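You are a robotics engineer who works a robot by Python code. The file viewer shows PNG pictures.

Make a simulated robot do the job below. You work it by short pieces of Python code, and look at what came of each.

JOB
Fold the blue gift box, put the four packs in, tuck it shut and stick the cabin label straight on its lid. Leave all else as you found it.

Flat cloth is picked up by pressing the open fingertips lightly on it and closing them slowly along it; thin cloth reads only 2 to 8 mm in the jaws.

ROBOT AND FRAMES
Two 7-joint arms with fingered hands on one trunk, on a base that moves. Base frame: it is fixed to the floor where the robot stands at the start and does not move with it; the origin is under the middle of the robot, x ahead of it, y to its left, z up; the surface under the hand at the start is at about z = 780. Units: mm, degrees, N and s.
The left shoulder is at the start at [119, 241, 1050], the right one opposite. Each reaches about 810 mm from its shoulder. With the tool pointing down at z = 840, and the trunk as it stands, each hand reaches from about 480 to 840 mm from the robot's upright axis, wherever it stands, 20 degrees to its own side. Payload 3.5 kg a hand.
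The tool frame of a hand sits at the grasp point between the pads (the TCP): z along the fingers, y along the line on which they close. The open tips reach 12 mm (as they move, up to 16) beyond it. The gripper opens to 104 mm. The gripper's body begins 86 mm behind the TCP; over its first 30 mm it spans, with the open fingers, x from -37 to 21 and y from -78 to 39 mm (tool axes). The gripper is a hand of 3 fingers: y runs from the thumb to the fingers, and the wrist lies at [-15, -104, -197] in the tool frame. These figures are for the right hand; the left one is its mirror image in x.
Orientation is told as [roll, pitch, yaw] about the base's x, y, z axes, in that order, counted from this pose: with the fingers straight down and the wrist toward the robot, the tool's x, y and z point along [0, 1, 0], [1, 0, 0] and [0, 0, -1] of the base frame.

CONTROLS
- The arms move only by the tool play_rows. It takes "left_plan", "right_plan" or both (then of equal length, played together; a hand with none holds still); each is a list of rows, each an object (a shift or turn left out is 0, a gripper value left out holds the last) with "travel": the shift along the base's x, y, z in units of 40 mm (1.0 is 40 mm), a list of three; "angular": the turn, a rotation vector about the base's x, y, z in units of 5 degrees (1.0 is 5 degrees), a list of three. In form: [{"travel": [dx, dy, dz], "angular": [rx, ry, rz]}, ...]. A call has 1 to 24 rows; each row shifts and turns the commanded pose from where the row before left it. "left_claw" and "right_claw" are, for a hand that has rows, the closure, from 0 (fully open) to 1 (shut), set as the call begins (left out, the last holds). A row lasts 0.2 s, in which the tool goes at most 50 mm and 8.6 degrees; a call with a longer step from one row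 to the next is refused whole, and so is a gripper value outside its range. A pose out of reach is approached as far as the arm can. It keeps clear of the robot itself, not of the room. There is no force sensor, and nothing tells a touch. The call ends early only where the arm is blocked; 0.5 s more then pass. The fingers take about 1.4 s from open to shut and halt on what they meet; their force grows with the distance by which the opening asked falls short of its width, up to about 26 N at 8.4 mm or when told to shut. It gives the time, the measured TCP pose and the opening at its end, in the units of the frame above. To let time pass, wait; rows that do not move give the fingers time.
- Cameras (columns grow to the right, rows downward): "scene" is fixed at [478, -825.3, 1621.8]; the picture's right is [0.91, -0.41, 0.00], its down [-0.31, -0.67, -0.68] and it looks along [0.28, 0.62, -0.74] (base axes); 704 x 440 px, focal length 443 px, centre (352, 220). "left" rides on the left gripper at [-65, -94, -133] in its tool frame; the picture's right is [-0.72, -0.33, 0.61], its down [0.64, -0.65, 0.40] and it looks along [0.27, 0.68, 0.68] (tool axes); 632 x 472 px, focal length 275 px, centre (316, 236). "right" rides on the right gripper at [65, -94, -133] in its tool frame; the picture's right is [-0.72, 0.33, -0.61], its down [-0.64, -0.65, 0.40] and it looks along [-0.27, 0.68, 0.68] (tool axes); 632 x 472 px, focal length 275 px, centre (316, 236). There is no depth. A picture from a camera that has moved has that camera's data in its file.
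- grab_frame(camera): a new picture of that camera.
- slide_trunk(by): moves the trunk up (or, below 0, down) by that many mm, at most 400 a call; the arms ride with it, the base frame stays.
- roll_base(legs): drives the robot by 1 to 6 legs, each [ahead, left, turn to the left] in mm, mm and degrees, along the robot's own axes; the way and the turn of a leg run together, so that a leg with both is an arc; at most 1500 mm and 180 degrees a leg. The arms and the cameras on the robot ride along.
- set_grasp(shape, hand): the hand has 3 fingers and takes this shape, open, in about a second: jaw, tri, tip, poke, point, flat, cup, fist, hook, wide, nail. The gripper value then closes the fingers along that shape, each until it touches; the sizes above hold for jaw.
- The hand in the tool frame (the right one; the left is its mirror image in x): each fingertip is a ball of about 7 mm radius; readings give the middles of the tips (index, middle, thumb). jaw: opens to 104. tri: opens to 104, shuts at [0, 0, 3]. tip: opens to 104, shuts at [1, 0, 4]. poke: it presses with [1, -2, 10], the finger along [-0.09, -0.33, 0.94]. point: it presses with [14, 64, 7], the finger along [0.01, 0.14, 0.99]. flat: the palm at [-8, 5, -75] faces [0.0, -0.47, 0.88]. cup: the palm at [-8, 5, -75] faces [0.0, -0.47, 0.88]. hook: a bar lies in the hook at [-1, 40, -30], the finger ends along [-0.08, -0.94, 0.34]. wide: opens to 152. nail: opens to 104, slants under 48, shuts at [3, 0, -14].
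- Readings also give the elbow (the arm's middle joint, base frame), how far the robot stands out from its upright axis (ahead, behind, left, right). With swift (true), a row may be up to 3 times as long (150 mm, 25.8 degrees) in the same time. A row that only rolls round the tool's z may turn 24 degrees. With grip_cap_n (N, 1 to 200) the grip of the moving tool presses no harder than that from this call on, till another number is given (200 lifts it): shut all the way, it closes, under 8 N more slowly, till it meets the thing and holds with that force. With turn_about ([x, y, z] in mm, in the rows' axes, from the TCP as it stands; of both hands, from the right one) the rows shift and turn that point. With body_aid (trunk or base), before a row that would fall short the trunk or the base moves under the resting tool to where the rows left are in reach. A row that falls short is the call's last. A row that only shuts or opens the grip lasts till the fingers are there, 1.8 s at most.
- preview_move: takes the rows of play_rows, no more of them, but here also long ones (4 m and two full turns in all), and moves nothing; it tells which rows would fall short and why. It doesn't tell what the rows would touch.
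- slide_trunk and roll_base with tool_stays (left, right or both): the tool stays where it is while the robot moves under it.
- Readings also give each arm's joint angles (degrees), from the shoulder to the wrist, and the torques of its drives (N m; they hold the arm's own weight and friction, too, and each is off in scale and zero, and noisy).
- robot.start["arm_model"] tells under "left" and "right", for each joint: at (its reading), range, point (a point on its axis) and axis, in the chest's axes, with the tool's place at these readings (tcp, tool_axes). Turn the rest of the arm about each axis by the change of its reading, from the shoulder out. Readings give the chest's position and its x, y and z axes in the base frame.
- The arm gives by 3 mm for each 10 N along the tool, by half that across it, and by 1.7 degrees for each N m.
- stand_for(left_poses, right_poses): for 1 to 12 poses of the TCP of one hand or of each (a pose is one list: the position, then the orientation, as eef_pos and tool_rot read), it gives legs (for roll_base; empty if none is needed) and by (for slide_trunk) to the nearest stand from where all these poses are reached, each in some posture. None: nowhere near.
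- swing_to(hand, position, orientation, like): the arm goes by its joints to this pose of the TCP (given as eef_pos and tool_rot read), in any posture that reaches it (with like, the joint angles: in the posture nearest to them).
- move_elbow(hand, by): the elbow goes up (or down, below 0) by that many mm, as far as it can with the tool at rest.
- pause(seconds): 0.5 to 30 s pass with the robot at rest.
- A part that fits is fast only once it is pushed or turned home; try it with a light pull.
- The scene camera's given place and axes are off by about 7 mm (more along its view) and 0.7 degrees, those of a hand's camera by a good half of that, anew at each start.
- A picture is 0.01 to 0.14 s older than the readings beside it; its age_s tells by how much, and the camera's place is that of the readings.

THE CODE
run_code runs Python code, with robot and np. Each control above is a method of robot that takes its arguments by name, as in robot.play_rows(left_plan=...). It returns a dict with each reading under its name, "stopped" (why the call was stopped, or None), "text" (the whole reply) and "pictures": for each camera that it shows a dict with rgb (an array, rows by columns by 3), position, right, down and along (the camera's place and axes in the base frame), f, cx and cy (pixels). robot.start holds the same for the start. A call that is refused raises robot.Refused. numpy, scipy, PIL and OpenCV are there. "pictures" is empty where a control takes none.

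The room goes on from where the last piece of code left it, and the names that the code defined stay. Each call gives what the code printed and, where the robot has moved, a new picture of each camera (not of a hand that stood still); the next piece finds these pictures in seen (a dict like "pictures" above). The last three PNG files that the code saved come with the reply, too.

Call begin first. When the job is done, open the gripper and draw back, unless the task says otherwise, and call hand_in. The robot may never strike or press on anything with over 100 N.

Request:
begin()

```text
The code runs in /workdir/runs/start0.
time_s: 0.0
left_eef_pos: [494.5, 252.1, 1061.1]
left_tool_rot: [0.0, 0.0, 0.0]
left_opening: 103.7
left_shape: jaw
left_fingertips: [[-6.5, 57.8, 3.3], [11.2, 58.4, 3.4], [-0.7, -58.7, 2.2]]
left_joint angles: [105.4, 50.7, -42.1, 119.3, 76.8, -115.2, 55.9]
left_joint torques: [9.67, -0.08, 3.27, -0.7, -0.36, 0.45, 0.05]
left_elbow: [325.4, 461.5, 1068.0]
right_eef_pos: [452.4, -136.0, 1024.5]
right_tool_rot: [0.0, 0.0, 0.0]
right_opening: 103.7
right_shape: jaw
right_fingertips: [[5.8, 58.0, 3.2], [-10.8, 59.6, 3.6], [-0.1, -59.9, 1.2]]
right_joint angles: [113.0, 36.7, -57.1, 129.8, 79.3, -115.2, 83.8]
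right_joint torques: [11.89, -0.85, 4.78, -1.02, -0.63, -0.03, 0.07]
right_elbow: [370.5, -401.0, 1095.4]
trunk travel left (down, up): [-150.0, 604.0]
robot x, y, heading: [0.1, 1.4, 0.1]
stands out: [571.0, 240.0, 538.0, 474.0]
chest position: [100.2, -0.8, 1056.2]
chest axes: [[0.9606, 0.0, -0.2779], [0.0, 1.0, 0.0], [0.2779, 0.0, 0.9606]]
at 0 s; pictures: scene, right, left
```

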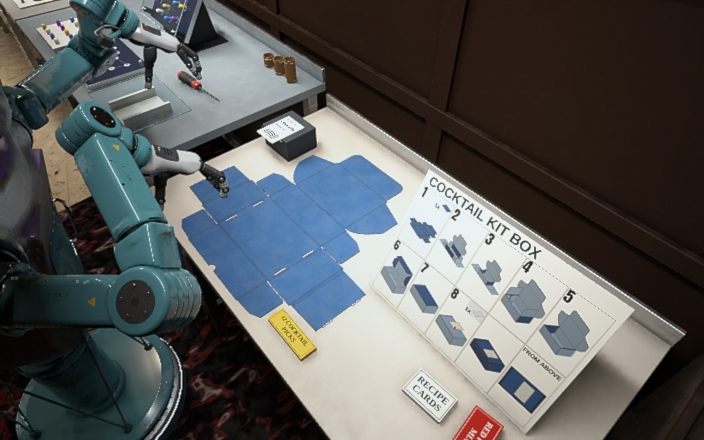

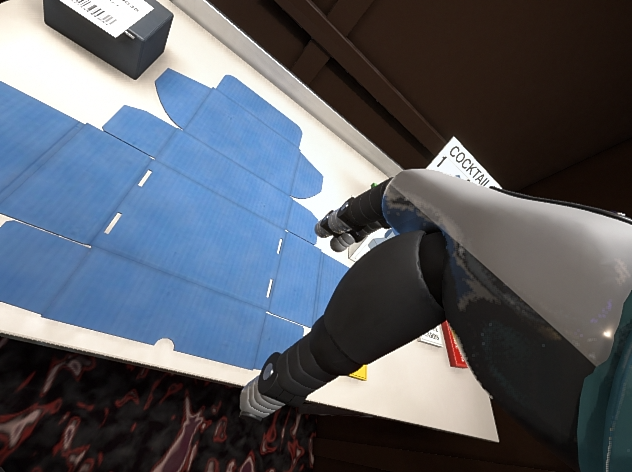

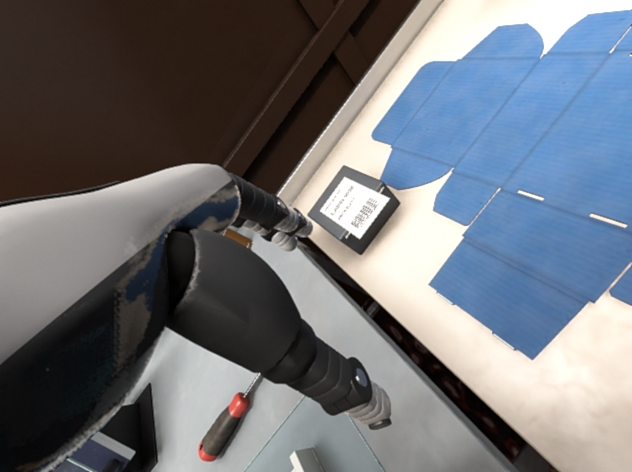

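```python
from PIL import Image
import cv2, os
print(os.getcwd())
P=robot.start['pictures']
for k,v in P.items():
    print(k, {a:(np.round(b,4).tolist() if a!='rgb' else b.shape) for a,b in v.items()})
print(robot.start.keys())
print(robot.start['arm_model'])
def up(rgb,box,s,name):
    x0,y0,x1,y1=box
    im=Image.fromarray(rgb[y0:y1,x0:x1]).resize(((x1-x0)*s,(y1-y0)*s),Image.LANCZOS)
    im.save(name)
up(P['scene']['rgb'],(360,160,650,440),4,'a.png')
up(P['scene']['rgb'],(160,100,420,370),4,'b.png')
```

```text
/workdir/runs/start0
scene {'position': [478.0, -825.3, 1621.8], 'right': [0.91, -0.4146, 0.0], 'down': [-0.3055, -0.6705, -0.6761], 'along': [0.2803, 0.6153, -0.7368], 'f': 443.2, 'cx': 352.0, 'cy': 220.0, 'age_s': 0.045, 'rgb': (440, 704, 3)}
right {'position': [358.0, -72.2, 1157.5], 'right': [0.327, -0.719, 0.6133], 'down': [-0.653, -0.641, -0.4034], 'along': [0.6832, -0.2686, -0.679], 'f': 275.1, 'cx': 316.0, 'cy': 236.0, 'age_s': 0.05, 'rgb': (472, 632, 3)}
left {'position': [400.8, 184.9, 1194.6], 'right': [-0.3254, -0.7195, -0.6134], 'down': [-0.6531, 0.6402, -0.4045], 'along': [0.6838, 0.269, -0.6782], 'f': 275.1, 'cx': 316.0, 'cy': 236.0, 'age_s': 0.04, 'rgb': (472, 632, 3)}
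dict_keys(['stopped', 'text', 'time_s', 'left_eef_pos', 'left_tool_rot', 'left_opening', 'left_shape', 'left_fingertips', 'left_joint angles', 'left_joint torques', 'left_elbow', 'right_eef_pos', 'right_tool_rot', 'right_opening', 'right_shape', 'right_fingertips', 'right_joint angles', 'right_joint torques', 'right_elbow', 'trunk travel left (down, up)', 'robot x, y, heading', 'stands out', 'chest position', 'chest axes', 'pictures', 'arm_model'])
{'left': {'at': [105.36, 50.67, -42.06, 119.34, 76.83, -115.17, 55.86], 'range': [[-66.0, 170.0], [-23.0, 147.0], [-147.0, 147.0], [2.0, 144.0], [-164.0, 164.0], [-115.0, 115.0], [-172.0, 172.0]], 'point': [[20.0, 173.5, 0.0], [20.0, 240.5, 0.0], [75.3, 310.5, 15.2], [213.0, 461.6, 75.2], [229.5, 408.3, 150.3], [222.7, 266.4, 275.5], [266.7, 266.4, 242.5]], 'axis': [[0.0, -1.0, 0.0], [-0.2649, 0.0, 0.9643], [-0.6112, -0.7735, -0.1679], [0.7312, -0.4706, -0.4938], [0.0354, 0.7491, -0.6615], [-0.4966, -0.5612, -0.6622], [-0.8, 0.0, 0.6]], 'slides': [False, False, False, False, False, False, False], 'tcp': [377.9, 251.3, 115.1], 'tool_axes': [[0.0, 1.0, 0.0], [0.9606, 0.0, 0.2778], [0.2778, 0.0, -0.9606]]}, 'right': {'at': [113.03, 36.7, -57.1, 129.84, 79.27, -115.16, 83.75], 'range': [[-66.0, 170.0], [-23.0, 147.0], [-147.0, 147.0], [2.0, 144.0], [-164.0, 164.0], [-115.0, 115.0], [-172.0, 172.0]], 'point': [[20.0, -173.5, 0.0], [20.0, -240.5, 0.0], [86.8, -294.6, 28.4], [249.7, -401.4, 114.6], [245.5, -322.0, 164.1], [192.2, -151.7, 227.2], [236.2, -151.7, 194.2]], 'axis': [[0.0, -1.0, 0.0], [0.3913, 0.0, -0.9203], [0.7379, -0.5976, 0.3137], [-0.6272, -0.4356, 0.6456], [-0.2813, 0.8997, 0.3337], [0.5968, -0.1082, 0.7951], [0.7998, 0.0001, -0.6003]], 'slides': [False, False, False, False, False, False, False], 'tcp': [347.3, -136.6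, 66.7], 'tool_axes': [[-0.0005, 1.0, -0.0004], [0.9607, 0.0006, 0.2775], [0.2775, -0.0003, -0.9607]]}}
at 0 s; pictures: a.png, b.png
```

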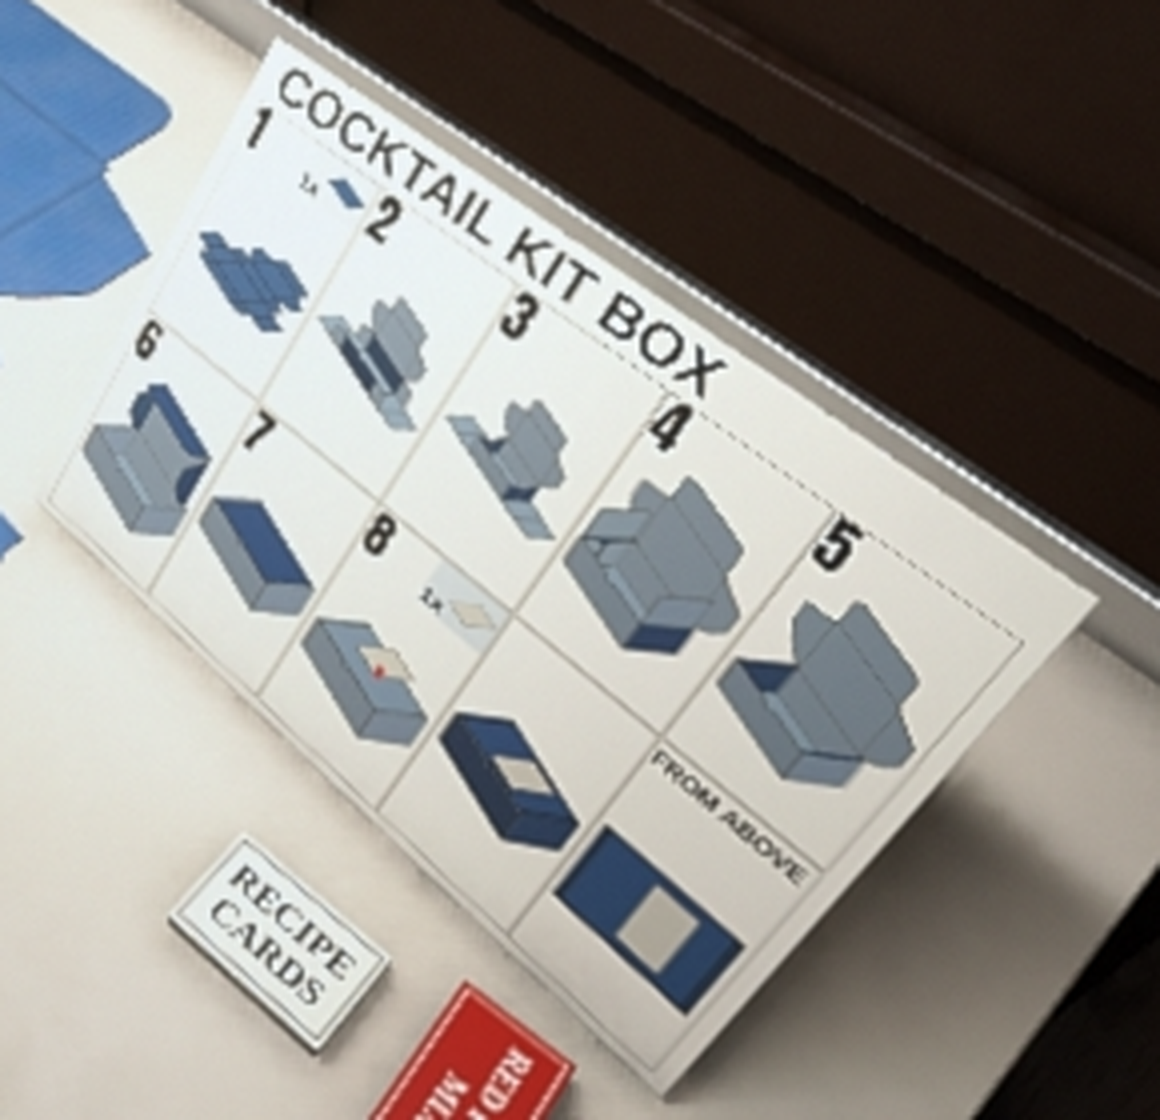

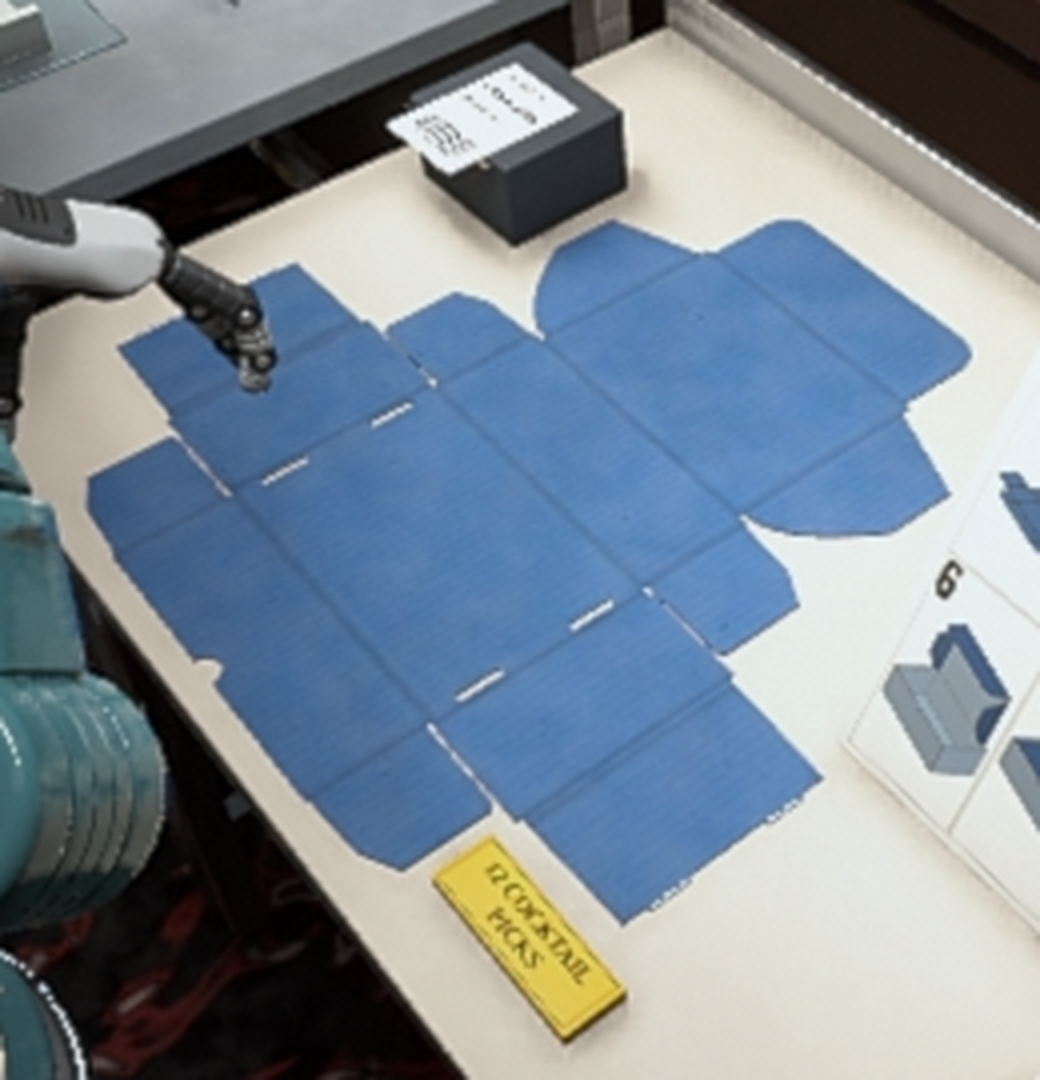

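```python
from PIL import Image, ImageDraw
from scipy.spatial.transform import Rotation as Rot
def proj(c,p):
    p=np.asarray(p,float)-np.array(c['position'])
    x=p@np.array(c['right']);y=p@np.array(c['down']);z=p@np.array(c['along'])
    return np.stack([c['cx']+c['f']*x/z,c['cy']+c['f']*y/z],-1)
def ray(c,u,v):
    d=np.array(c['along'])+np.array(c['right'])*(u-c['cx'])/c['f']+np.array(c['down'])*(v-c['cy'])/c['f']
    return np.array(c['position'],float),d/np.linalg.norm(d)
def hit(c,u,v,z=780):
    o,d=ray(c,u,v); return o+d*(z-o[2])/d[2]
def tri(obs):
    A=np.zeros((3,3));b=np.zeros(3)
    for c,u,v in obs:
        o,d=ray(c,u,v);M=np.eye(3)-np.outer(d,d);A+=M;b+=M@o
    p=np.linalg.solve(A,b)
    return p,[np.round(proj(c,p)-[u,v],1).tolist() for c,u,v in obs]
def ortho(c,xr,yr,z=780,s=2,name=None,grid=50):
    # image up = +x, image left = +y
    xs=np.arange(xr[1],xr[0],-1/s);ys=np.arange(yr[1],yr[0],-1/s)
    X,Y=np.meshgrid(xs,ys,indexing='ij')
    pts=np.stack([X,Y,np.full_like(X,z)],-1)
    uv=proj(c,pts).astype(np.float32)
    dep=(pts-np.array(c['position']))@np.array(c['along'])
    uv[dep<=1]=-1000
    im=cv2.remap(np.ascontiguousarray(c['rgb']),uv[...,0]-0.5,uv[...,1]-0.5,cv2.INTER_CUBIC)
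    I=Image.fromarray(im);D=ImageDraw.Draw(I,'RGBA')
    if grid:
        for x in np.arange(np.ceil(xr[0]/grid)*grid,xr[1],grid):
            r=(xr[1]-x)*s;D.line([(0,r),(I.width,r)],fill=(255,0,0,70));D.text((2,r),str(int(x)),fill=(255,0,0,255))
        for y in np.arange(np.ceil(yr[0]/grid)*grid,yr[1],grid):
            q=(yr[1]-y)*s;D.line([(q,0),(q,I.height)],fill=(255,0,0,70));D.text((q+2,2),str(int(y)),fill=(255,0,0,255))
    if name:I.save(name)
    return I
ortho(P['scene'],(300,1000),(-950,300),s=1.2,name='a.png')
ortho(P['right'],(330,900),(-450,250),s=2,name='b.png')
ortho(P['left'],(330,900),(-450,250),s=2,name='c.png')
```

```text
at 0 s; pictures: a.png, b.png, c.png
```

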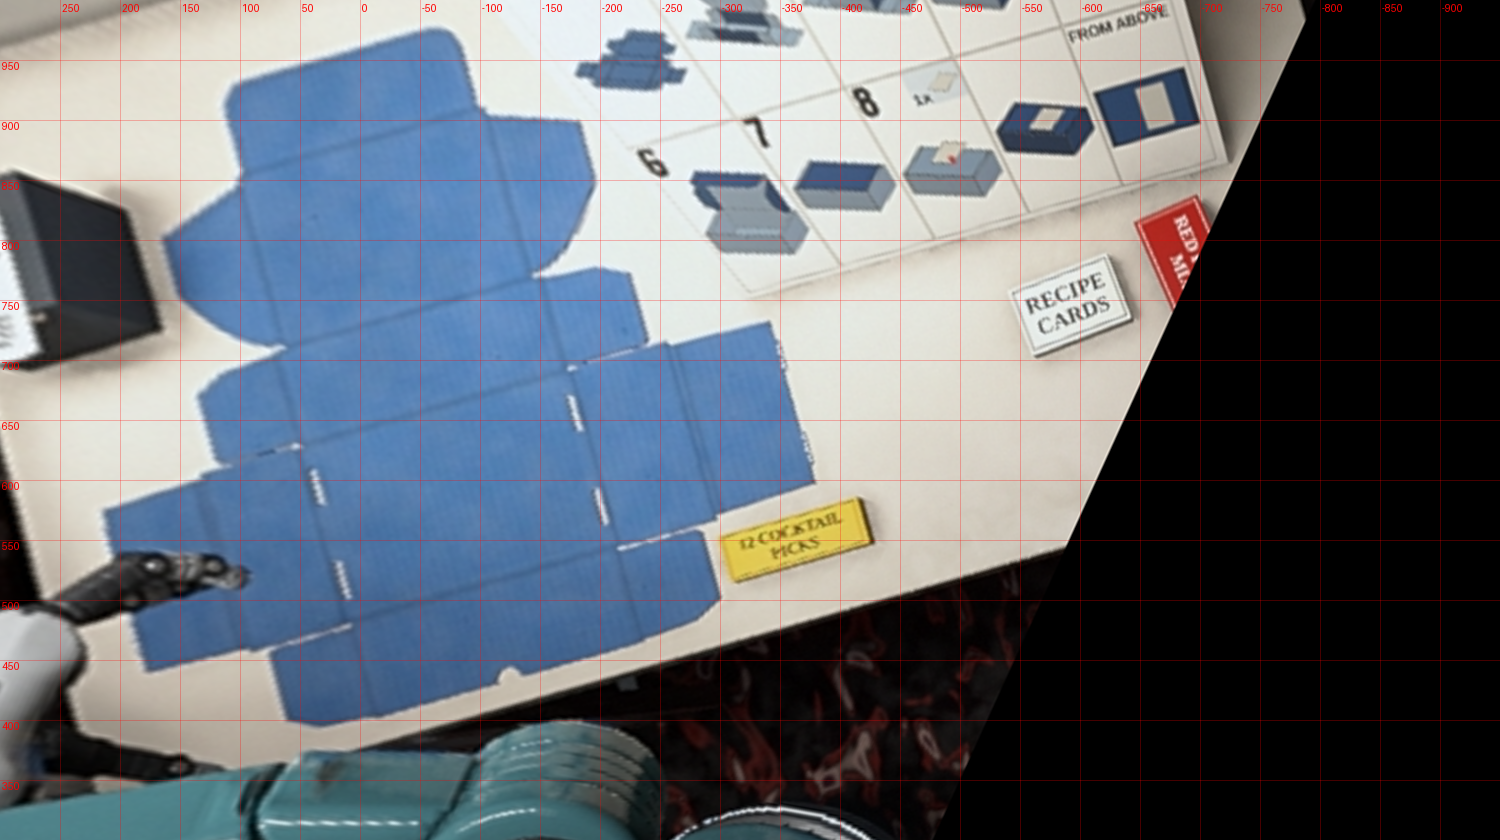

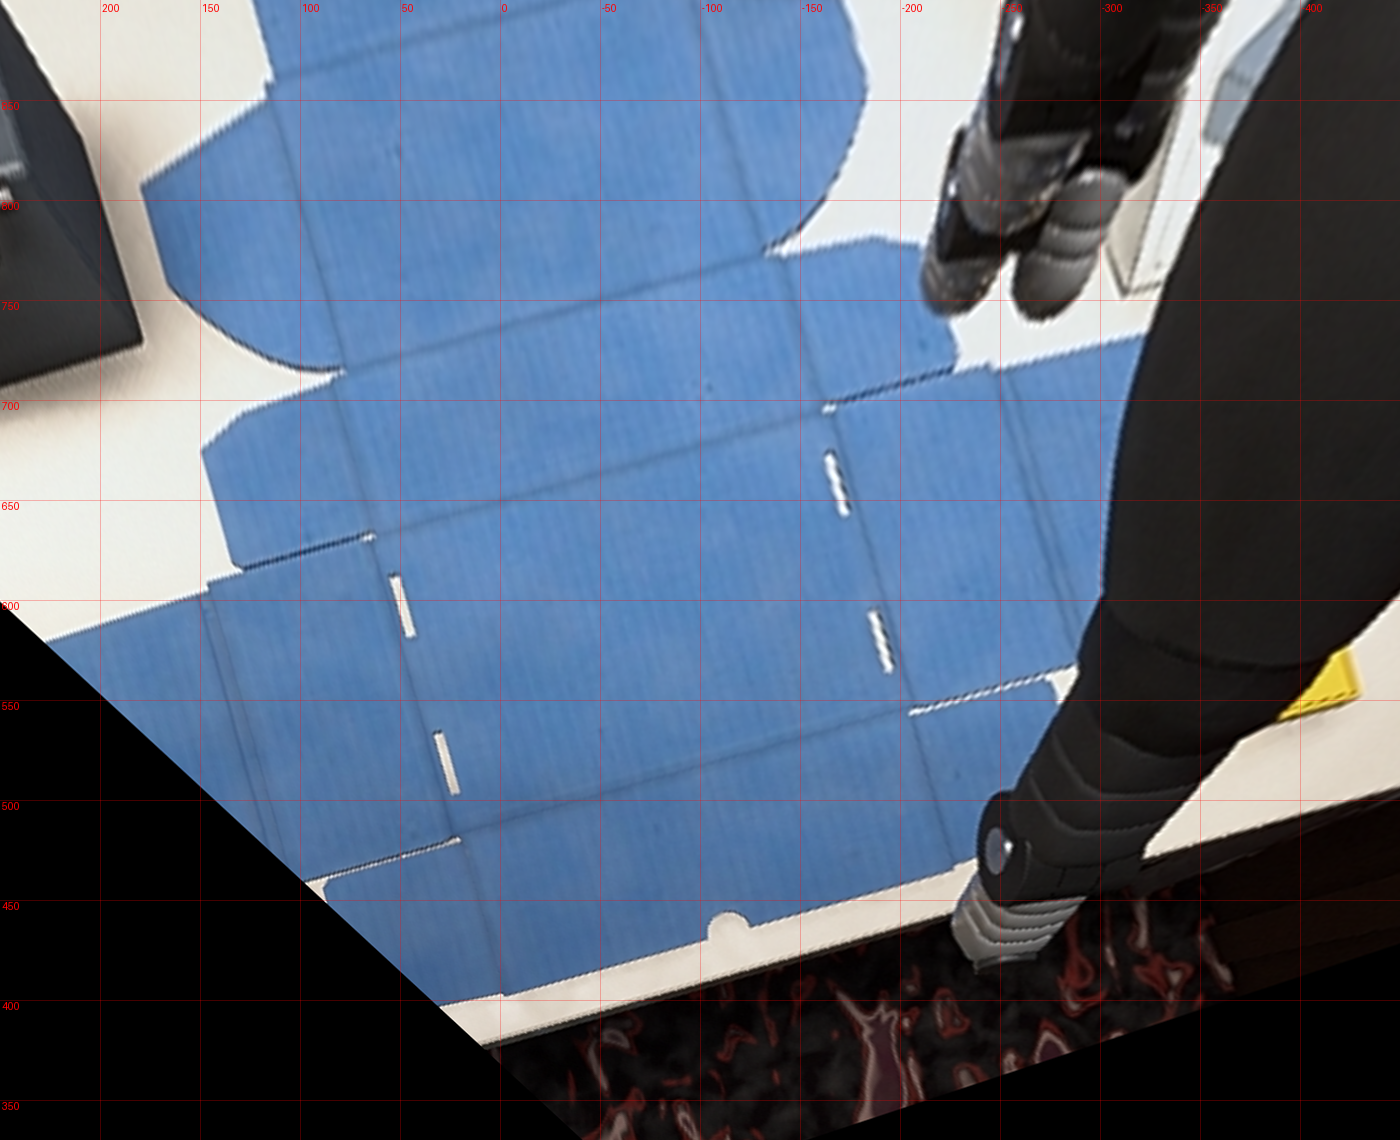

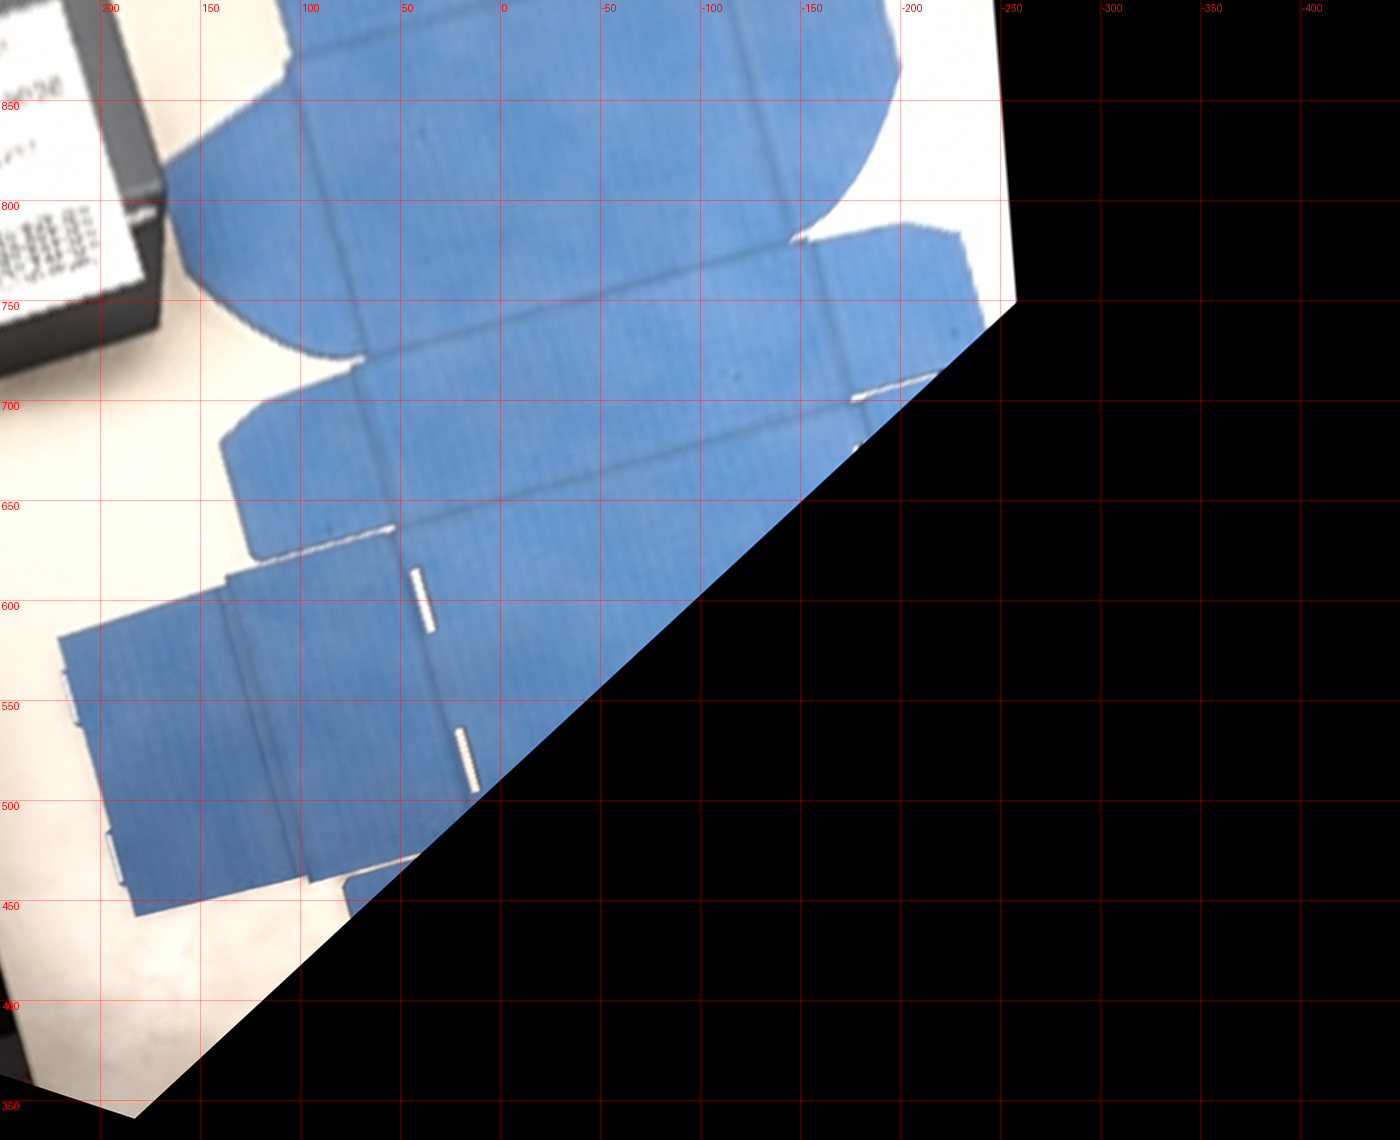

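```python
R0=np.array([[0,1,0],[1,0,0],[0,0,-1.]]).T
def rpy2R(r): return Rot.from_euler('xyz',r,degrees=True).as_matrix()@R0
def R2rpy(R): return Rot.from_matrix(R@R0.T).as_euler('xyz',degrees=True)
S=dict(robot.start)
def upd(r):
    global S
    for k,v in r.items():
        if k!='pictures': S[k]=v
    if r.get('stopped'): print('STOPPED:',r['stopped'])
    return r
def pose(h): return np.array(S[h+'_eef_pos'],float),rpy2R(S[h+'_tool_rot'])
r=robot.grab_frame(camera='scene'); print(r['text'])
r=robot.preview_move(right_plan=[{'travel':[4,-6,1],'angular':[0,0,0]}]); print(r['text'])
import inspect
print([a for a in dir(robot) if not a.startswith('_')])
for a in ['play_rows','grab_frame','set_grasp','swing_to']:
    try: print(a,inspect.signature(getattr(robot,a)), getattr(robot,a).__doc__)
    except Exception as e: print(e)
```

```text
taken
every row is in reach
right fingertips at the last pose, as now bent (base frame): [[670.0, -371.0, 1061.0], [671.0, -388.0, 1060.0], [553.0, -377.0, 1062.0]]
['Refused', 'start']
play_rows (**given) None
grab_frame (**given) None
set_grasp (**given) None
swing_to (**given) None
at 0 s; pictures: scene
```

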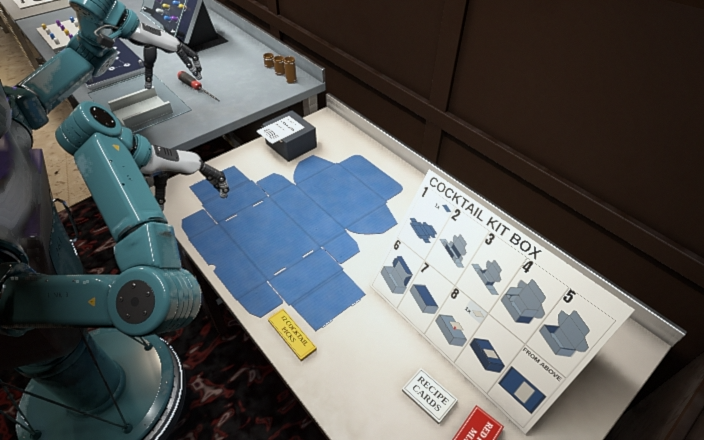

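```python
print(tri([(P['scene'],429.5,169.5),(P['right'],454,137)]))
print(hit(P['scene'],372,287),hit(P['scene'],526,434))
CMD={h:pose(h) for h in ('left','right')}
CLAW={'left':0,'right':0}
def mkrows(p0,Ra,p1,Rb,n):
    d=(np.array(p1,float)-p0)/n/40
    w=Rot.from_matrix(Rb@Ra.T).as_rotvec(degrees=True)/n/5
    return [{'travel':d.tolist(),'angular':w.tolist()} for _ in range(n)]
def nrows(p0,Ra,p1,Rb,v,w):
    return max(1,int(np.ceil(max(np.linalg.norm(np.array(p1)-p0)/v,np.degrees(Rot.from_matrix(Rb@Ra.T).magnitude())/w)-1e-6)))
def sync(h=None):
    for k in ([h] if h else ['left','right']): CMD[k]=pose(k)
def st(h=None):
    for k in ([h] if h else ['left','right']):
        p,R=pose(k);pc,Rc=CMD[k]
        print(k,'pos',p.round(1),'rpy',S[k+'_tool_rot'],'err',(p-pc).round(1),round(float(np.degrees(Rot.from_matrix(R@Rc.T).magnitude())),1),'open',S[k+'_opening'],'q',S[k+'_joint angles'])
def path(left=None,right=None,v=30,w=7,lc=None,rc=None,**kw):
    """left/right: list of (pos,R) waypoints, base frame (equal count if both)"""
    W={h:x for h,x in (('left',left),('right',right)) if x}
    m=len(next(iter(W.values())))
    rows={h:[] for h in W};cur={h:CMD[h] for h in W};poses={h:[] for h in W}
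    for i in range(m):
        tg={h:((np.array(W[h][i][0],float) if W[h][i][0] is not None else cur[h][0]),(W[h][i][1] if W[h][i][1] is not None else cur[h][1])) for h in W}
        n=max(nrows(*cur[h],*tg[h],v,w) for h in W)
        for h in W:
            rr=mkrows(*cur[h],*tg[h],n);rows[h]+=rr
            p,R=cur[h]
            for a in rr:
                p=p+np.array(a['travel'])*40;R=Rot.from_rotvec(np.array(a['angular'])*5,degrees=True).as_matrix()@R
                poses[h].append((p,R))
            cur[h]=tg[h]
    N=len(next(iter(rows.values())))
    for s in range(0,N,24):
        a=dict(kw)
        for h in W:
            a[h+'_plan']=rows[h][s:s+24]
        if lc is not None and 'left' in W:a['left_claw']=lc;CLAW['left']=lc
        if rc is not None and 'right' in W:a['right_claw']=rc;CLAW['right']=rc
        r=upd(robot.play_rows(**a))
        for h in W: CMD[h]=poses[h][min(s+24,N)-1]
        if r.get('stopped'):
            print(r['text'][:600]); 
            for h in W: sync(h)
            raise RuntimeError('stopped')
    return r
def go(h,p=None,R=None,c=None,**kw):
    return path(**{h:[(p,R)],h[0]+'c':c},**kw)
r=upd(robot.roll_base(legs=[[0,0,15.4],[-50,-226,0]])); print(r['text']); sync()
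```

```text
(array([ 899.5755196 , -274.55076056, 1040.71695989]), [[0.3, -2.2], [-0.9, 2.4]])
[ 754.09719085 -328.42323405  780.        ] [ 865.98503899 -723.34554735  780.        ]
time_s: 2.9
left_eef_pos: [421.4, 146.0, 1061.9]
left_tool_rot: [0.1, 0.0, 15.6]
left_opening: 103.7
left_shape: jaw
left_fingertips: [[-6.5, 57.8, 3.3], [11.2, 58.4, 3.4], [-0.7, -58.7, 2.2]]
left_joint angles: [105.4, 50.7, -42.1, 119.3, 76.8, -115.2, 55.9]
left_joint torques: [9.62, 0.1, 3.43, -0.97, -0.42, 0.46, 0.06]
left_elbow: [200.0, 305.8, 1066.9]
right_eef_pos: [484.1, -238.4, 1023.7]
right_tool_rot: [0.0, 0.0, 15.6]
right_opening: 103.7
right_shape: jaw
right_fingertips: [[5.8, 58.0, 3.2], [-10.8, 59.6, 3.6], [-0.1, -59.9, 1.2]]
right_joint angles: [113.0, 36.7, -57.1, 129.8, 79.3, -115.2, 83.8]
right_joint torques: [12.21, -0.54, 4.96, -0.97, -0.65, 0.02, 0.06]
right_elbow: [478.3, -514.3, 1095.2]
trunk travel left (down, up): [-150.0, 604.0]
robot x, y, heading: [8.4, -228.6, 15.5]
stands out: [571.0, 240.0, 538.0, 474.0]
chest position: [108.6, -201.9, 1056.5]
chest axes: [[0.9257, 0.2568, -0.2778], [-0.2673, 0.9636, 0.0002], [0.2677, 0.0741, 0.9606]]
at 3 s; pictures: scene, right, left
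```

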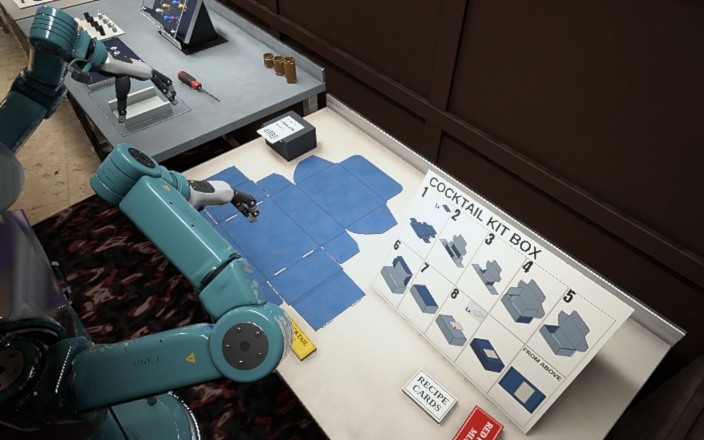

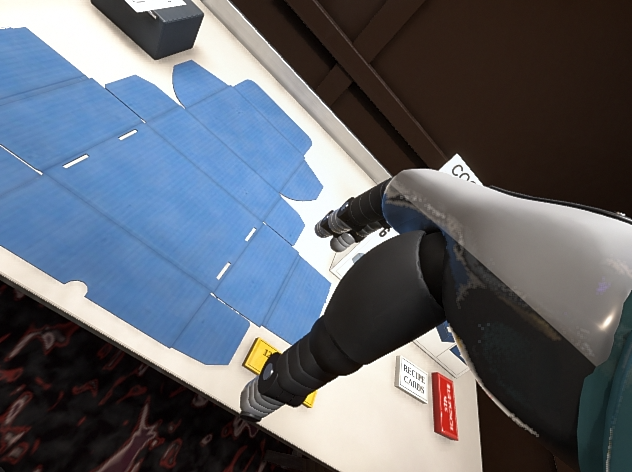

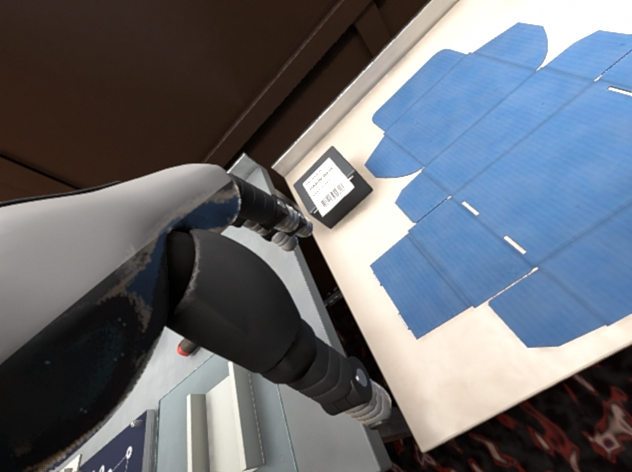

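```python
TH=15.4; TO=np.array([8.4,-228.6,0]); RT=Rot.from_euler('z',TH,degrees=True).as_matrix()
def t2b(p): return RT@np.array(p,float)+TO
def b2t(p): return RT.T@(np.array(p,float)-TO)
def pose(h): return b2t(S[h+'_eef_pos']),RT.T@rpy2R(S[h+'_tool_rot'])
def camT(c):
    d=dict(c); d['position']=b2t(c['position'])
    for k in ('right','down','along'): d[k]=RT.T@np.array(c[k])
    return d
def rowsB(rows): return [{'travel':(RT@np.array(a['travel'])).tolist(),'angular':(RT@np.array(a['angular'])).tolist()} for a in rows]
def st(h=None):
    for k in ([h] if h else ['left','right']):
        p,R=pose(k);pc,Rc=CMD[k]
        print(k,'pos',p.round(1),'rpy',R2rpy(R).round(1),'err',(p-pc).round(1),round(float(np.degrees(Rot.from_matrix(R@Rc.T).magnitude())),1),'open',S[k+'_opening'],'q',S[k+'_joint angles'],'elb',b2t(S[k+'_elbow']).round())
def tips(h):
    p,R=pose(h); return np.array([p+R@np.array(t) for t in S[h+'_fingertips']])
def plan(left=None,right=None,v=30,w=7):
    W={h:x for h,x in (('left',left),('right',right)) if x}
    m=len(next(iter(W.values())))
    rows={h:[] for h in W};cur={h:CMD[h] for h in W};poses={h:[] for h in W}
    for i in range(m):
        tg={h:((np.array(W[h][i][0],float) if W[h][i][0] is not None else cur[h][0]),(W[h][i][1] if W[h][i][1] is not None else cur[h][1])) for h in W}
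        n=max(nrows(*cur[h],*tg[h],v,w) for h in W)
        for h in W:
            rr=mkrows(*cur[h],*tg[h],n);rows[h]+=rr
            p,R=cur[h]
            for a in rr:
                p=p+np.array(a['travel'])*40;R=Rot.from_rotvec(np.array(a['angular'])*5,degrees=True).as_matrix()@R
                poses[h].append((p,R))
            cur[h]=tg[h]
    return rows,poses
def path(left=None,right=None,v=30,w=7,lc=None,rc=None,**kw):
    rows,poses=plan(left,right,v,w)
    N=len(next(iter(rows.values())))
    for s in range(0,N,24):
        a=dict(kw)
        for h in rows: a[h+'_plan']=rowsB(rows[h][s:s+24])
        if lc is not None and 'left' in rows:a['left_claw']=float(lc);CLAW['left']=lc
        if rc is not None and 'right' in rows:a['right_claw']=float(rc);CLAW['right']=rc
        r=upd(robot.play_rows(**a))
        for h in rows: CMD[h]=poses[h][min(s+24,N)-1]
        if r.get('stopped'):
            print(r['text'][:600]); 
            for h in rows: sync(h)
            raise RuntimeError('stopped')
    return r
def prev(left=None,right=None):
    rows,poses=plan(left,right,1e4,170)
    r=robot.preview_move(**{h+'_plan':rowsB(rows[h]) for h in rows}); print(r['text']); return r
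def grab(n): return camT(robot.grab_frame(camera=n)['pictures'][n])
sync(); st()
prev(right=[([560,-480,1000],rpy2R([0,0,-35]))])
```

```text
left pos [ 497.6  251.5 1061.9] rpy [0.1 0.  0.2] err [0. 0. 0.] 0.0 open 103.7 q [105.4, 50.7, -42.1, 119.3, 76.8, -115.2, 55.9] elb [ 327.  464. 1067.]
right pos [ 456.  -135.8 1023.7] rpy [0.  0.  0.2] err [0. 0. 0.] 0.0 open 103.7 q [113.0, 36.7, -57.1, 129.8, 79.3, -115.2, 83.8] elb [ 377. -400. 1095.]
every row is in reach
right fingertips at the last pose, as now bent (base frame): [[733.0, -557.0, 997.0], [728.0, -573.0, 996.0], [621.0, -523.0, 998.0]]
at 3 s; pictures: scene
```

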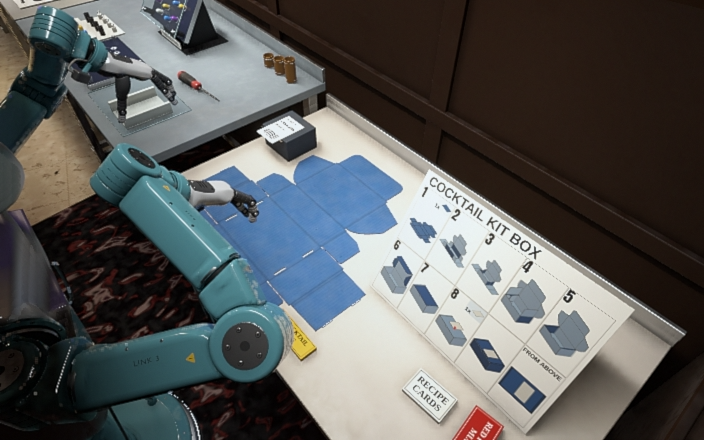

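```python
go('right',[590,-520,960],rpy2R([0,-10,-35])); st()
c=grab('right'); cardpic=c
Image.fromarray(c['rgb']).resize((1264,944),Image.LANCZOS).save('a.png')
```

```text
left pos [ 497.6  251.4 1061.7] rpy [0.1 0.  0.2] err [-0.  -0.1 -0.2] 0.0 open 103.7 q [105.4, 50.6, -42.0, 119.3, 76.9, -115.2, 55.9] elb [ 329.  460. 1068.]
right pos [ 591.8 -519.3  959.6] rpy [ -0.2 -10.1 -34.9] err [ 1.8  0.7 -0.4] 0.2 open 103.7 q [106.4, 78.2, -74.1, 100.7, 53.8, -79.3, 56.1] elb [ 213. -531. 1061.]
at 6 s; pictures: scene, right, a.png
```

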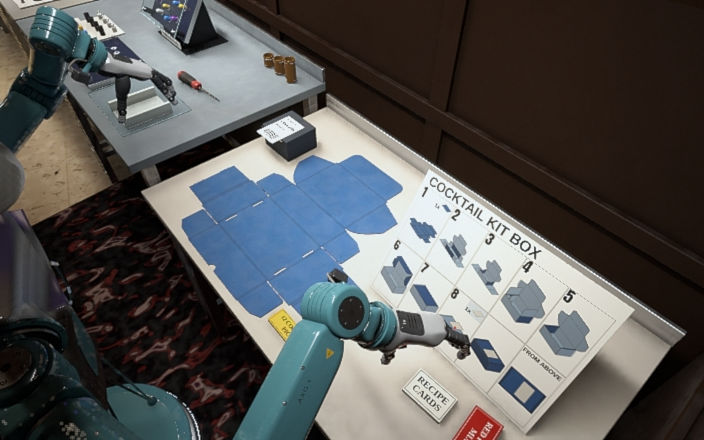

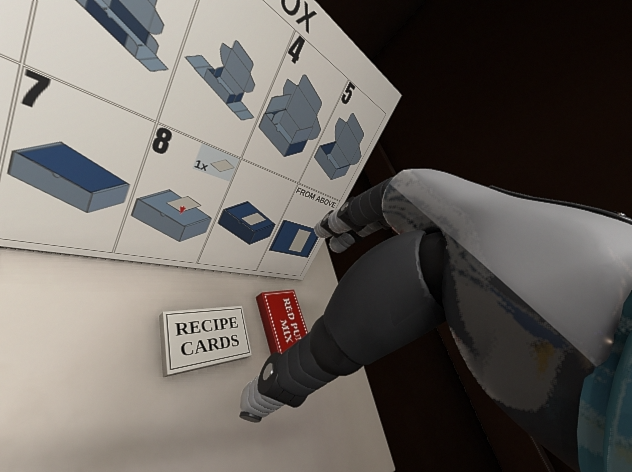

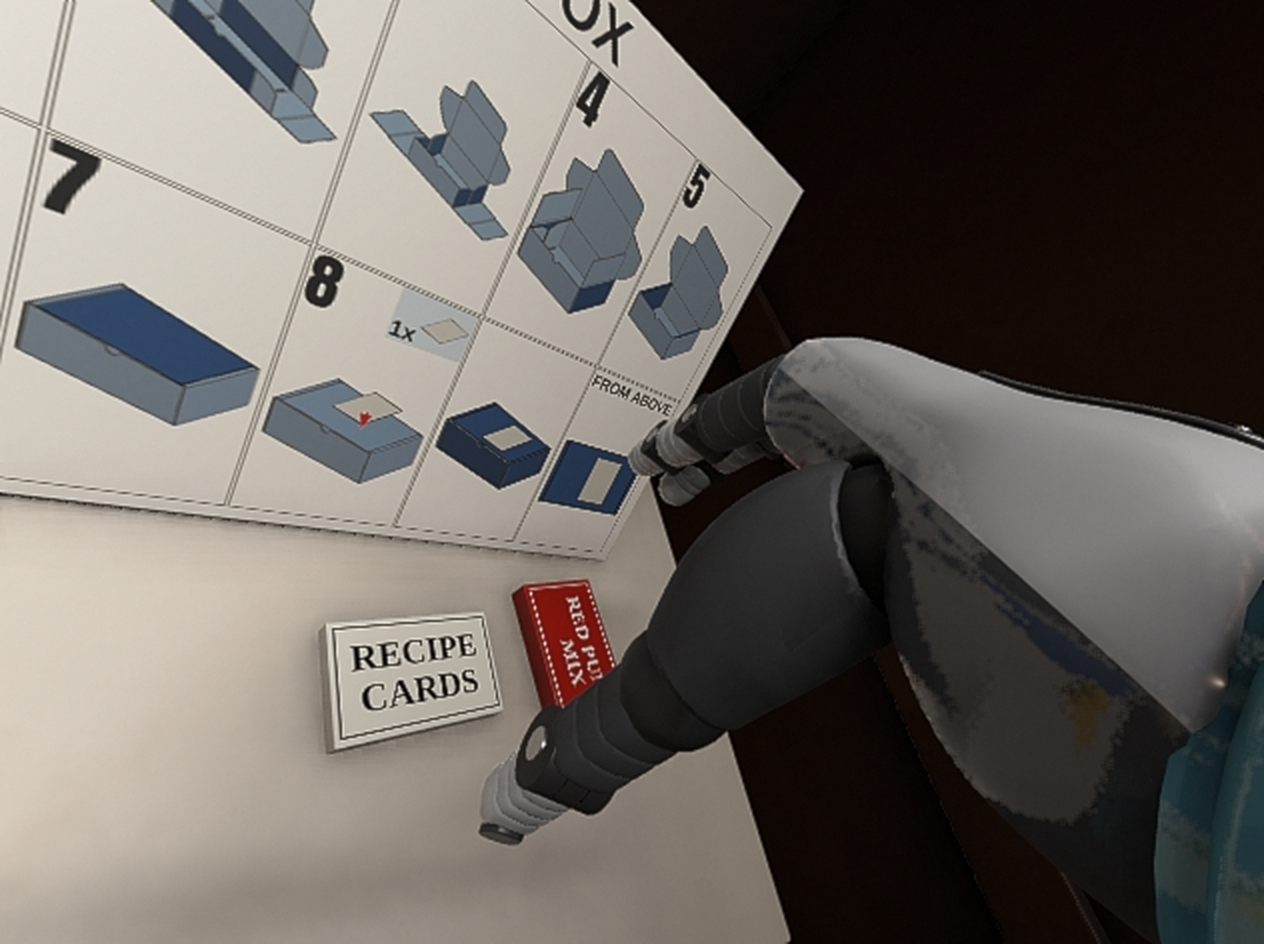

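```python
def planeview(c,o,ex,ey,w,h,s=3):
    a=np.arange(0,w,1/s);b=np.arange(0,h,1/s)
    B,A=np.meshgrid(b,a,indexing='ij')
    pts=np.array(o)+A[...,None]*np.array(ex)+B[...,None]*np.array(ey)
    uv=proj(c,pts).astype(np.float32)
    dep=(pts-np.array(c['position']))@np.array(c['along']);uv[dep<=1]=-1000
    return Image.fromarray(cv2.remap(np.ascontiguousarray(c['rgb']),uv[...,0]-0.5,uv[...,1]-0.5,cv2.INTER_CUBIC))
go('right',[600,-400,960],rpy2R([0,-25,-20])); st()
c=grab('right')
ey=np.array([-0.51,0,-0.86])
planeview(c,[850,-275,1045],[0,-1,0],ey,440,320).save('a.png')
planeview(cardpic,[850,-275,1045],[0,-1,0],ey,440,320).save('b.png')
up(P['right']['rgb'],(330,130,470,270),6,'c.png')
```

```text
left pos [ 497.6  251.4 1061.7] rpy [0.1 0.  0.2] err [-0.  -0.1 -0.2] 0.0 open 103.7 q [105.2, 50.7, -42.1, 119.4, 76.7, -115.1, 55.8] elb [ 329.  462. 1067.]
right pos [ 599.8 -398.7  960. ] rpy [  0.  -25.1 -20.3] err [-0.2  1.3 -0. ] 0.3 open 103.7 q [103.3, 77.8, -77.9, 123.6, 37.1, -73.6, 71.1] elb [ 215. -532. 1056.]
at 8 s; pictures: scene, right, a.png, b.png, c.png
```

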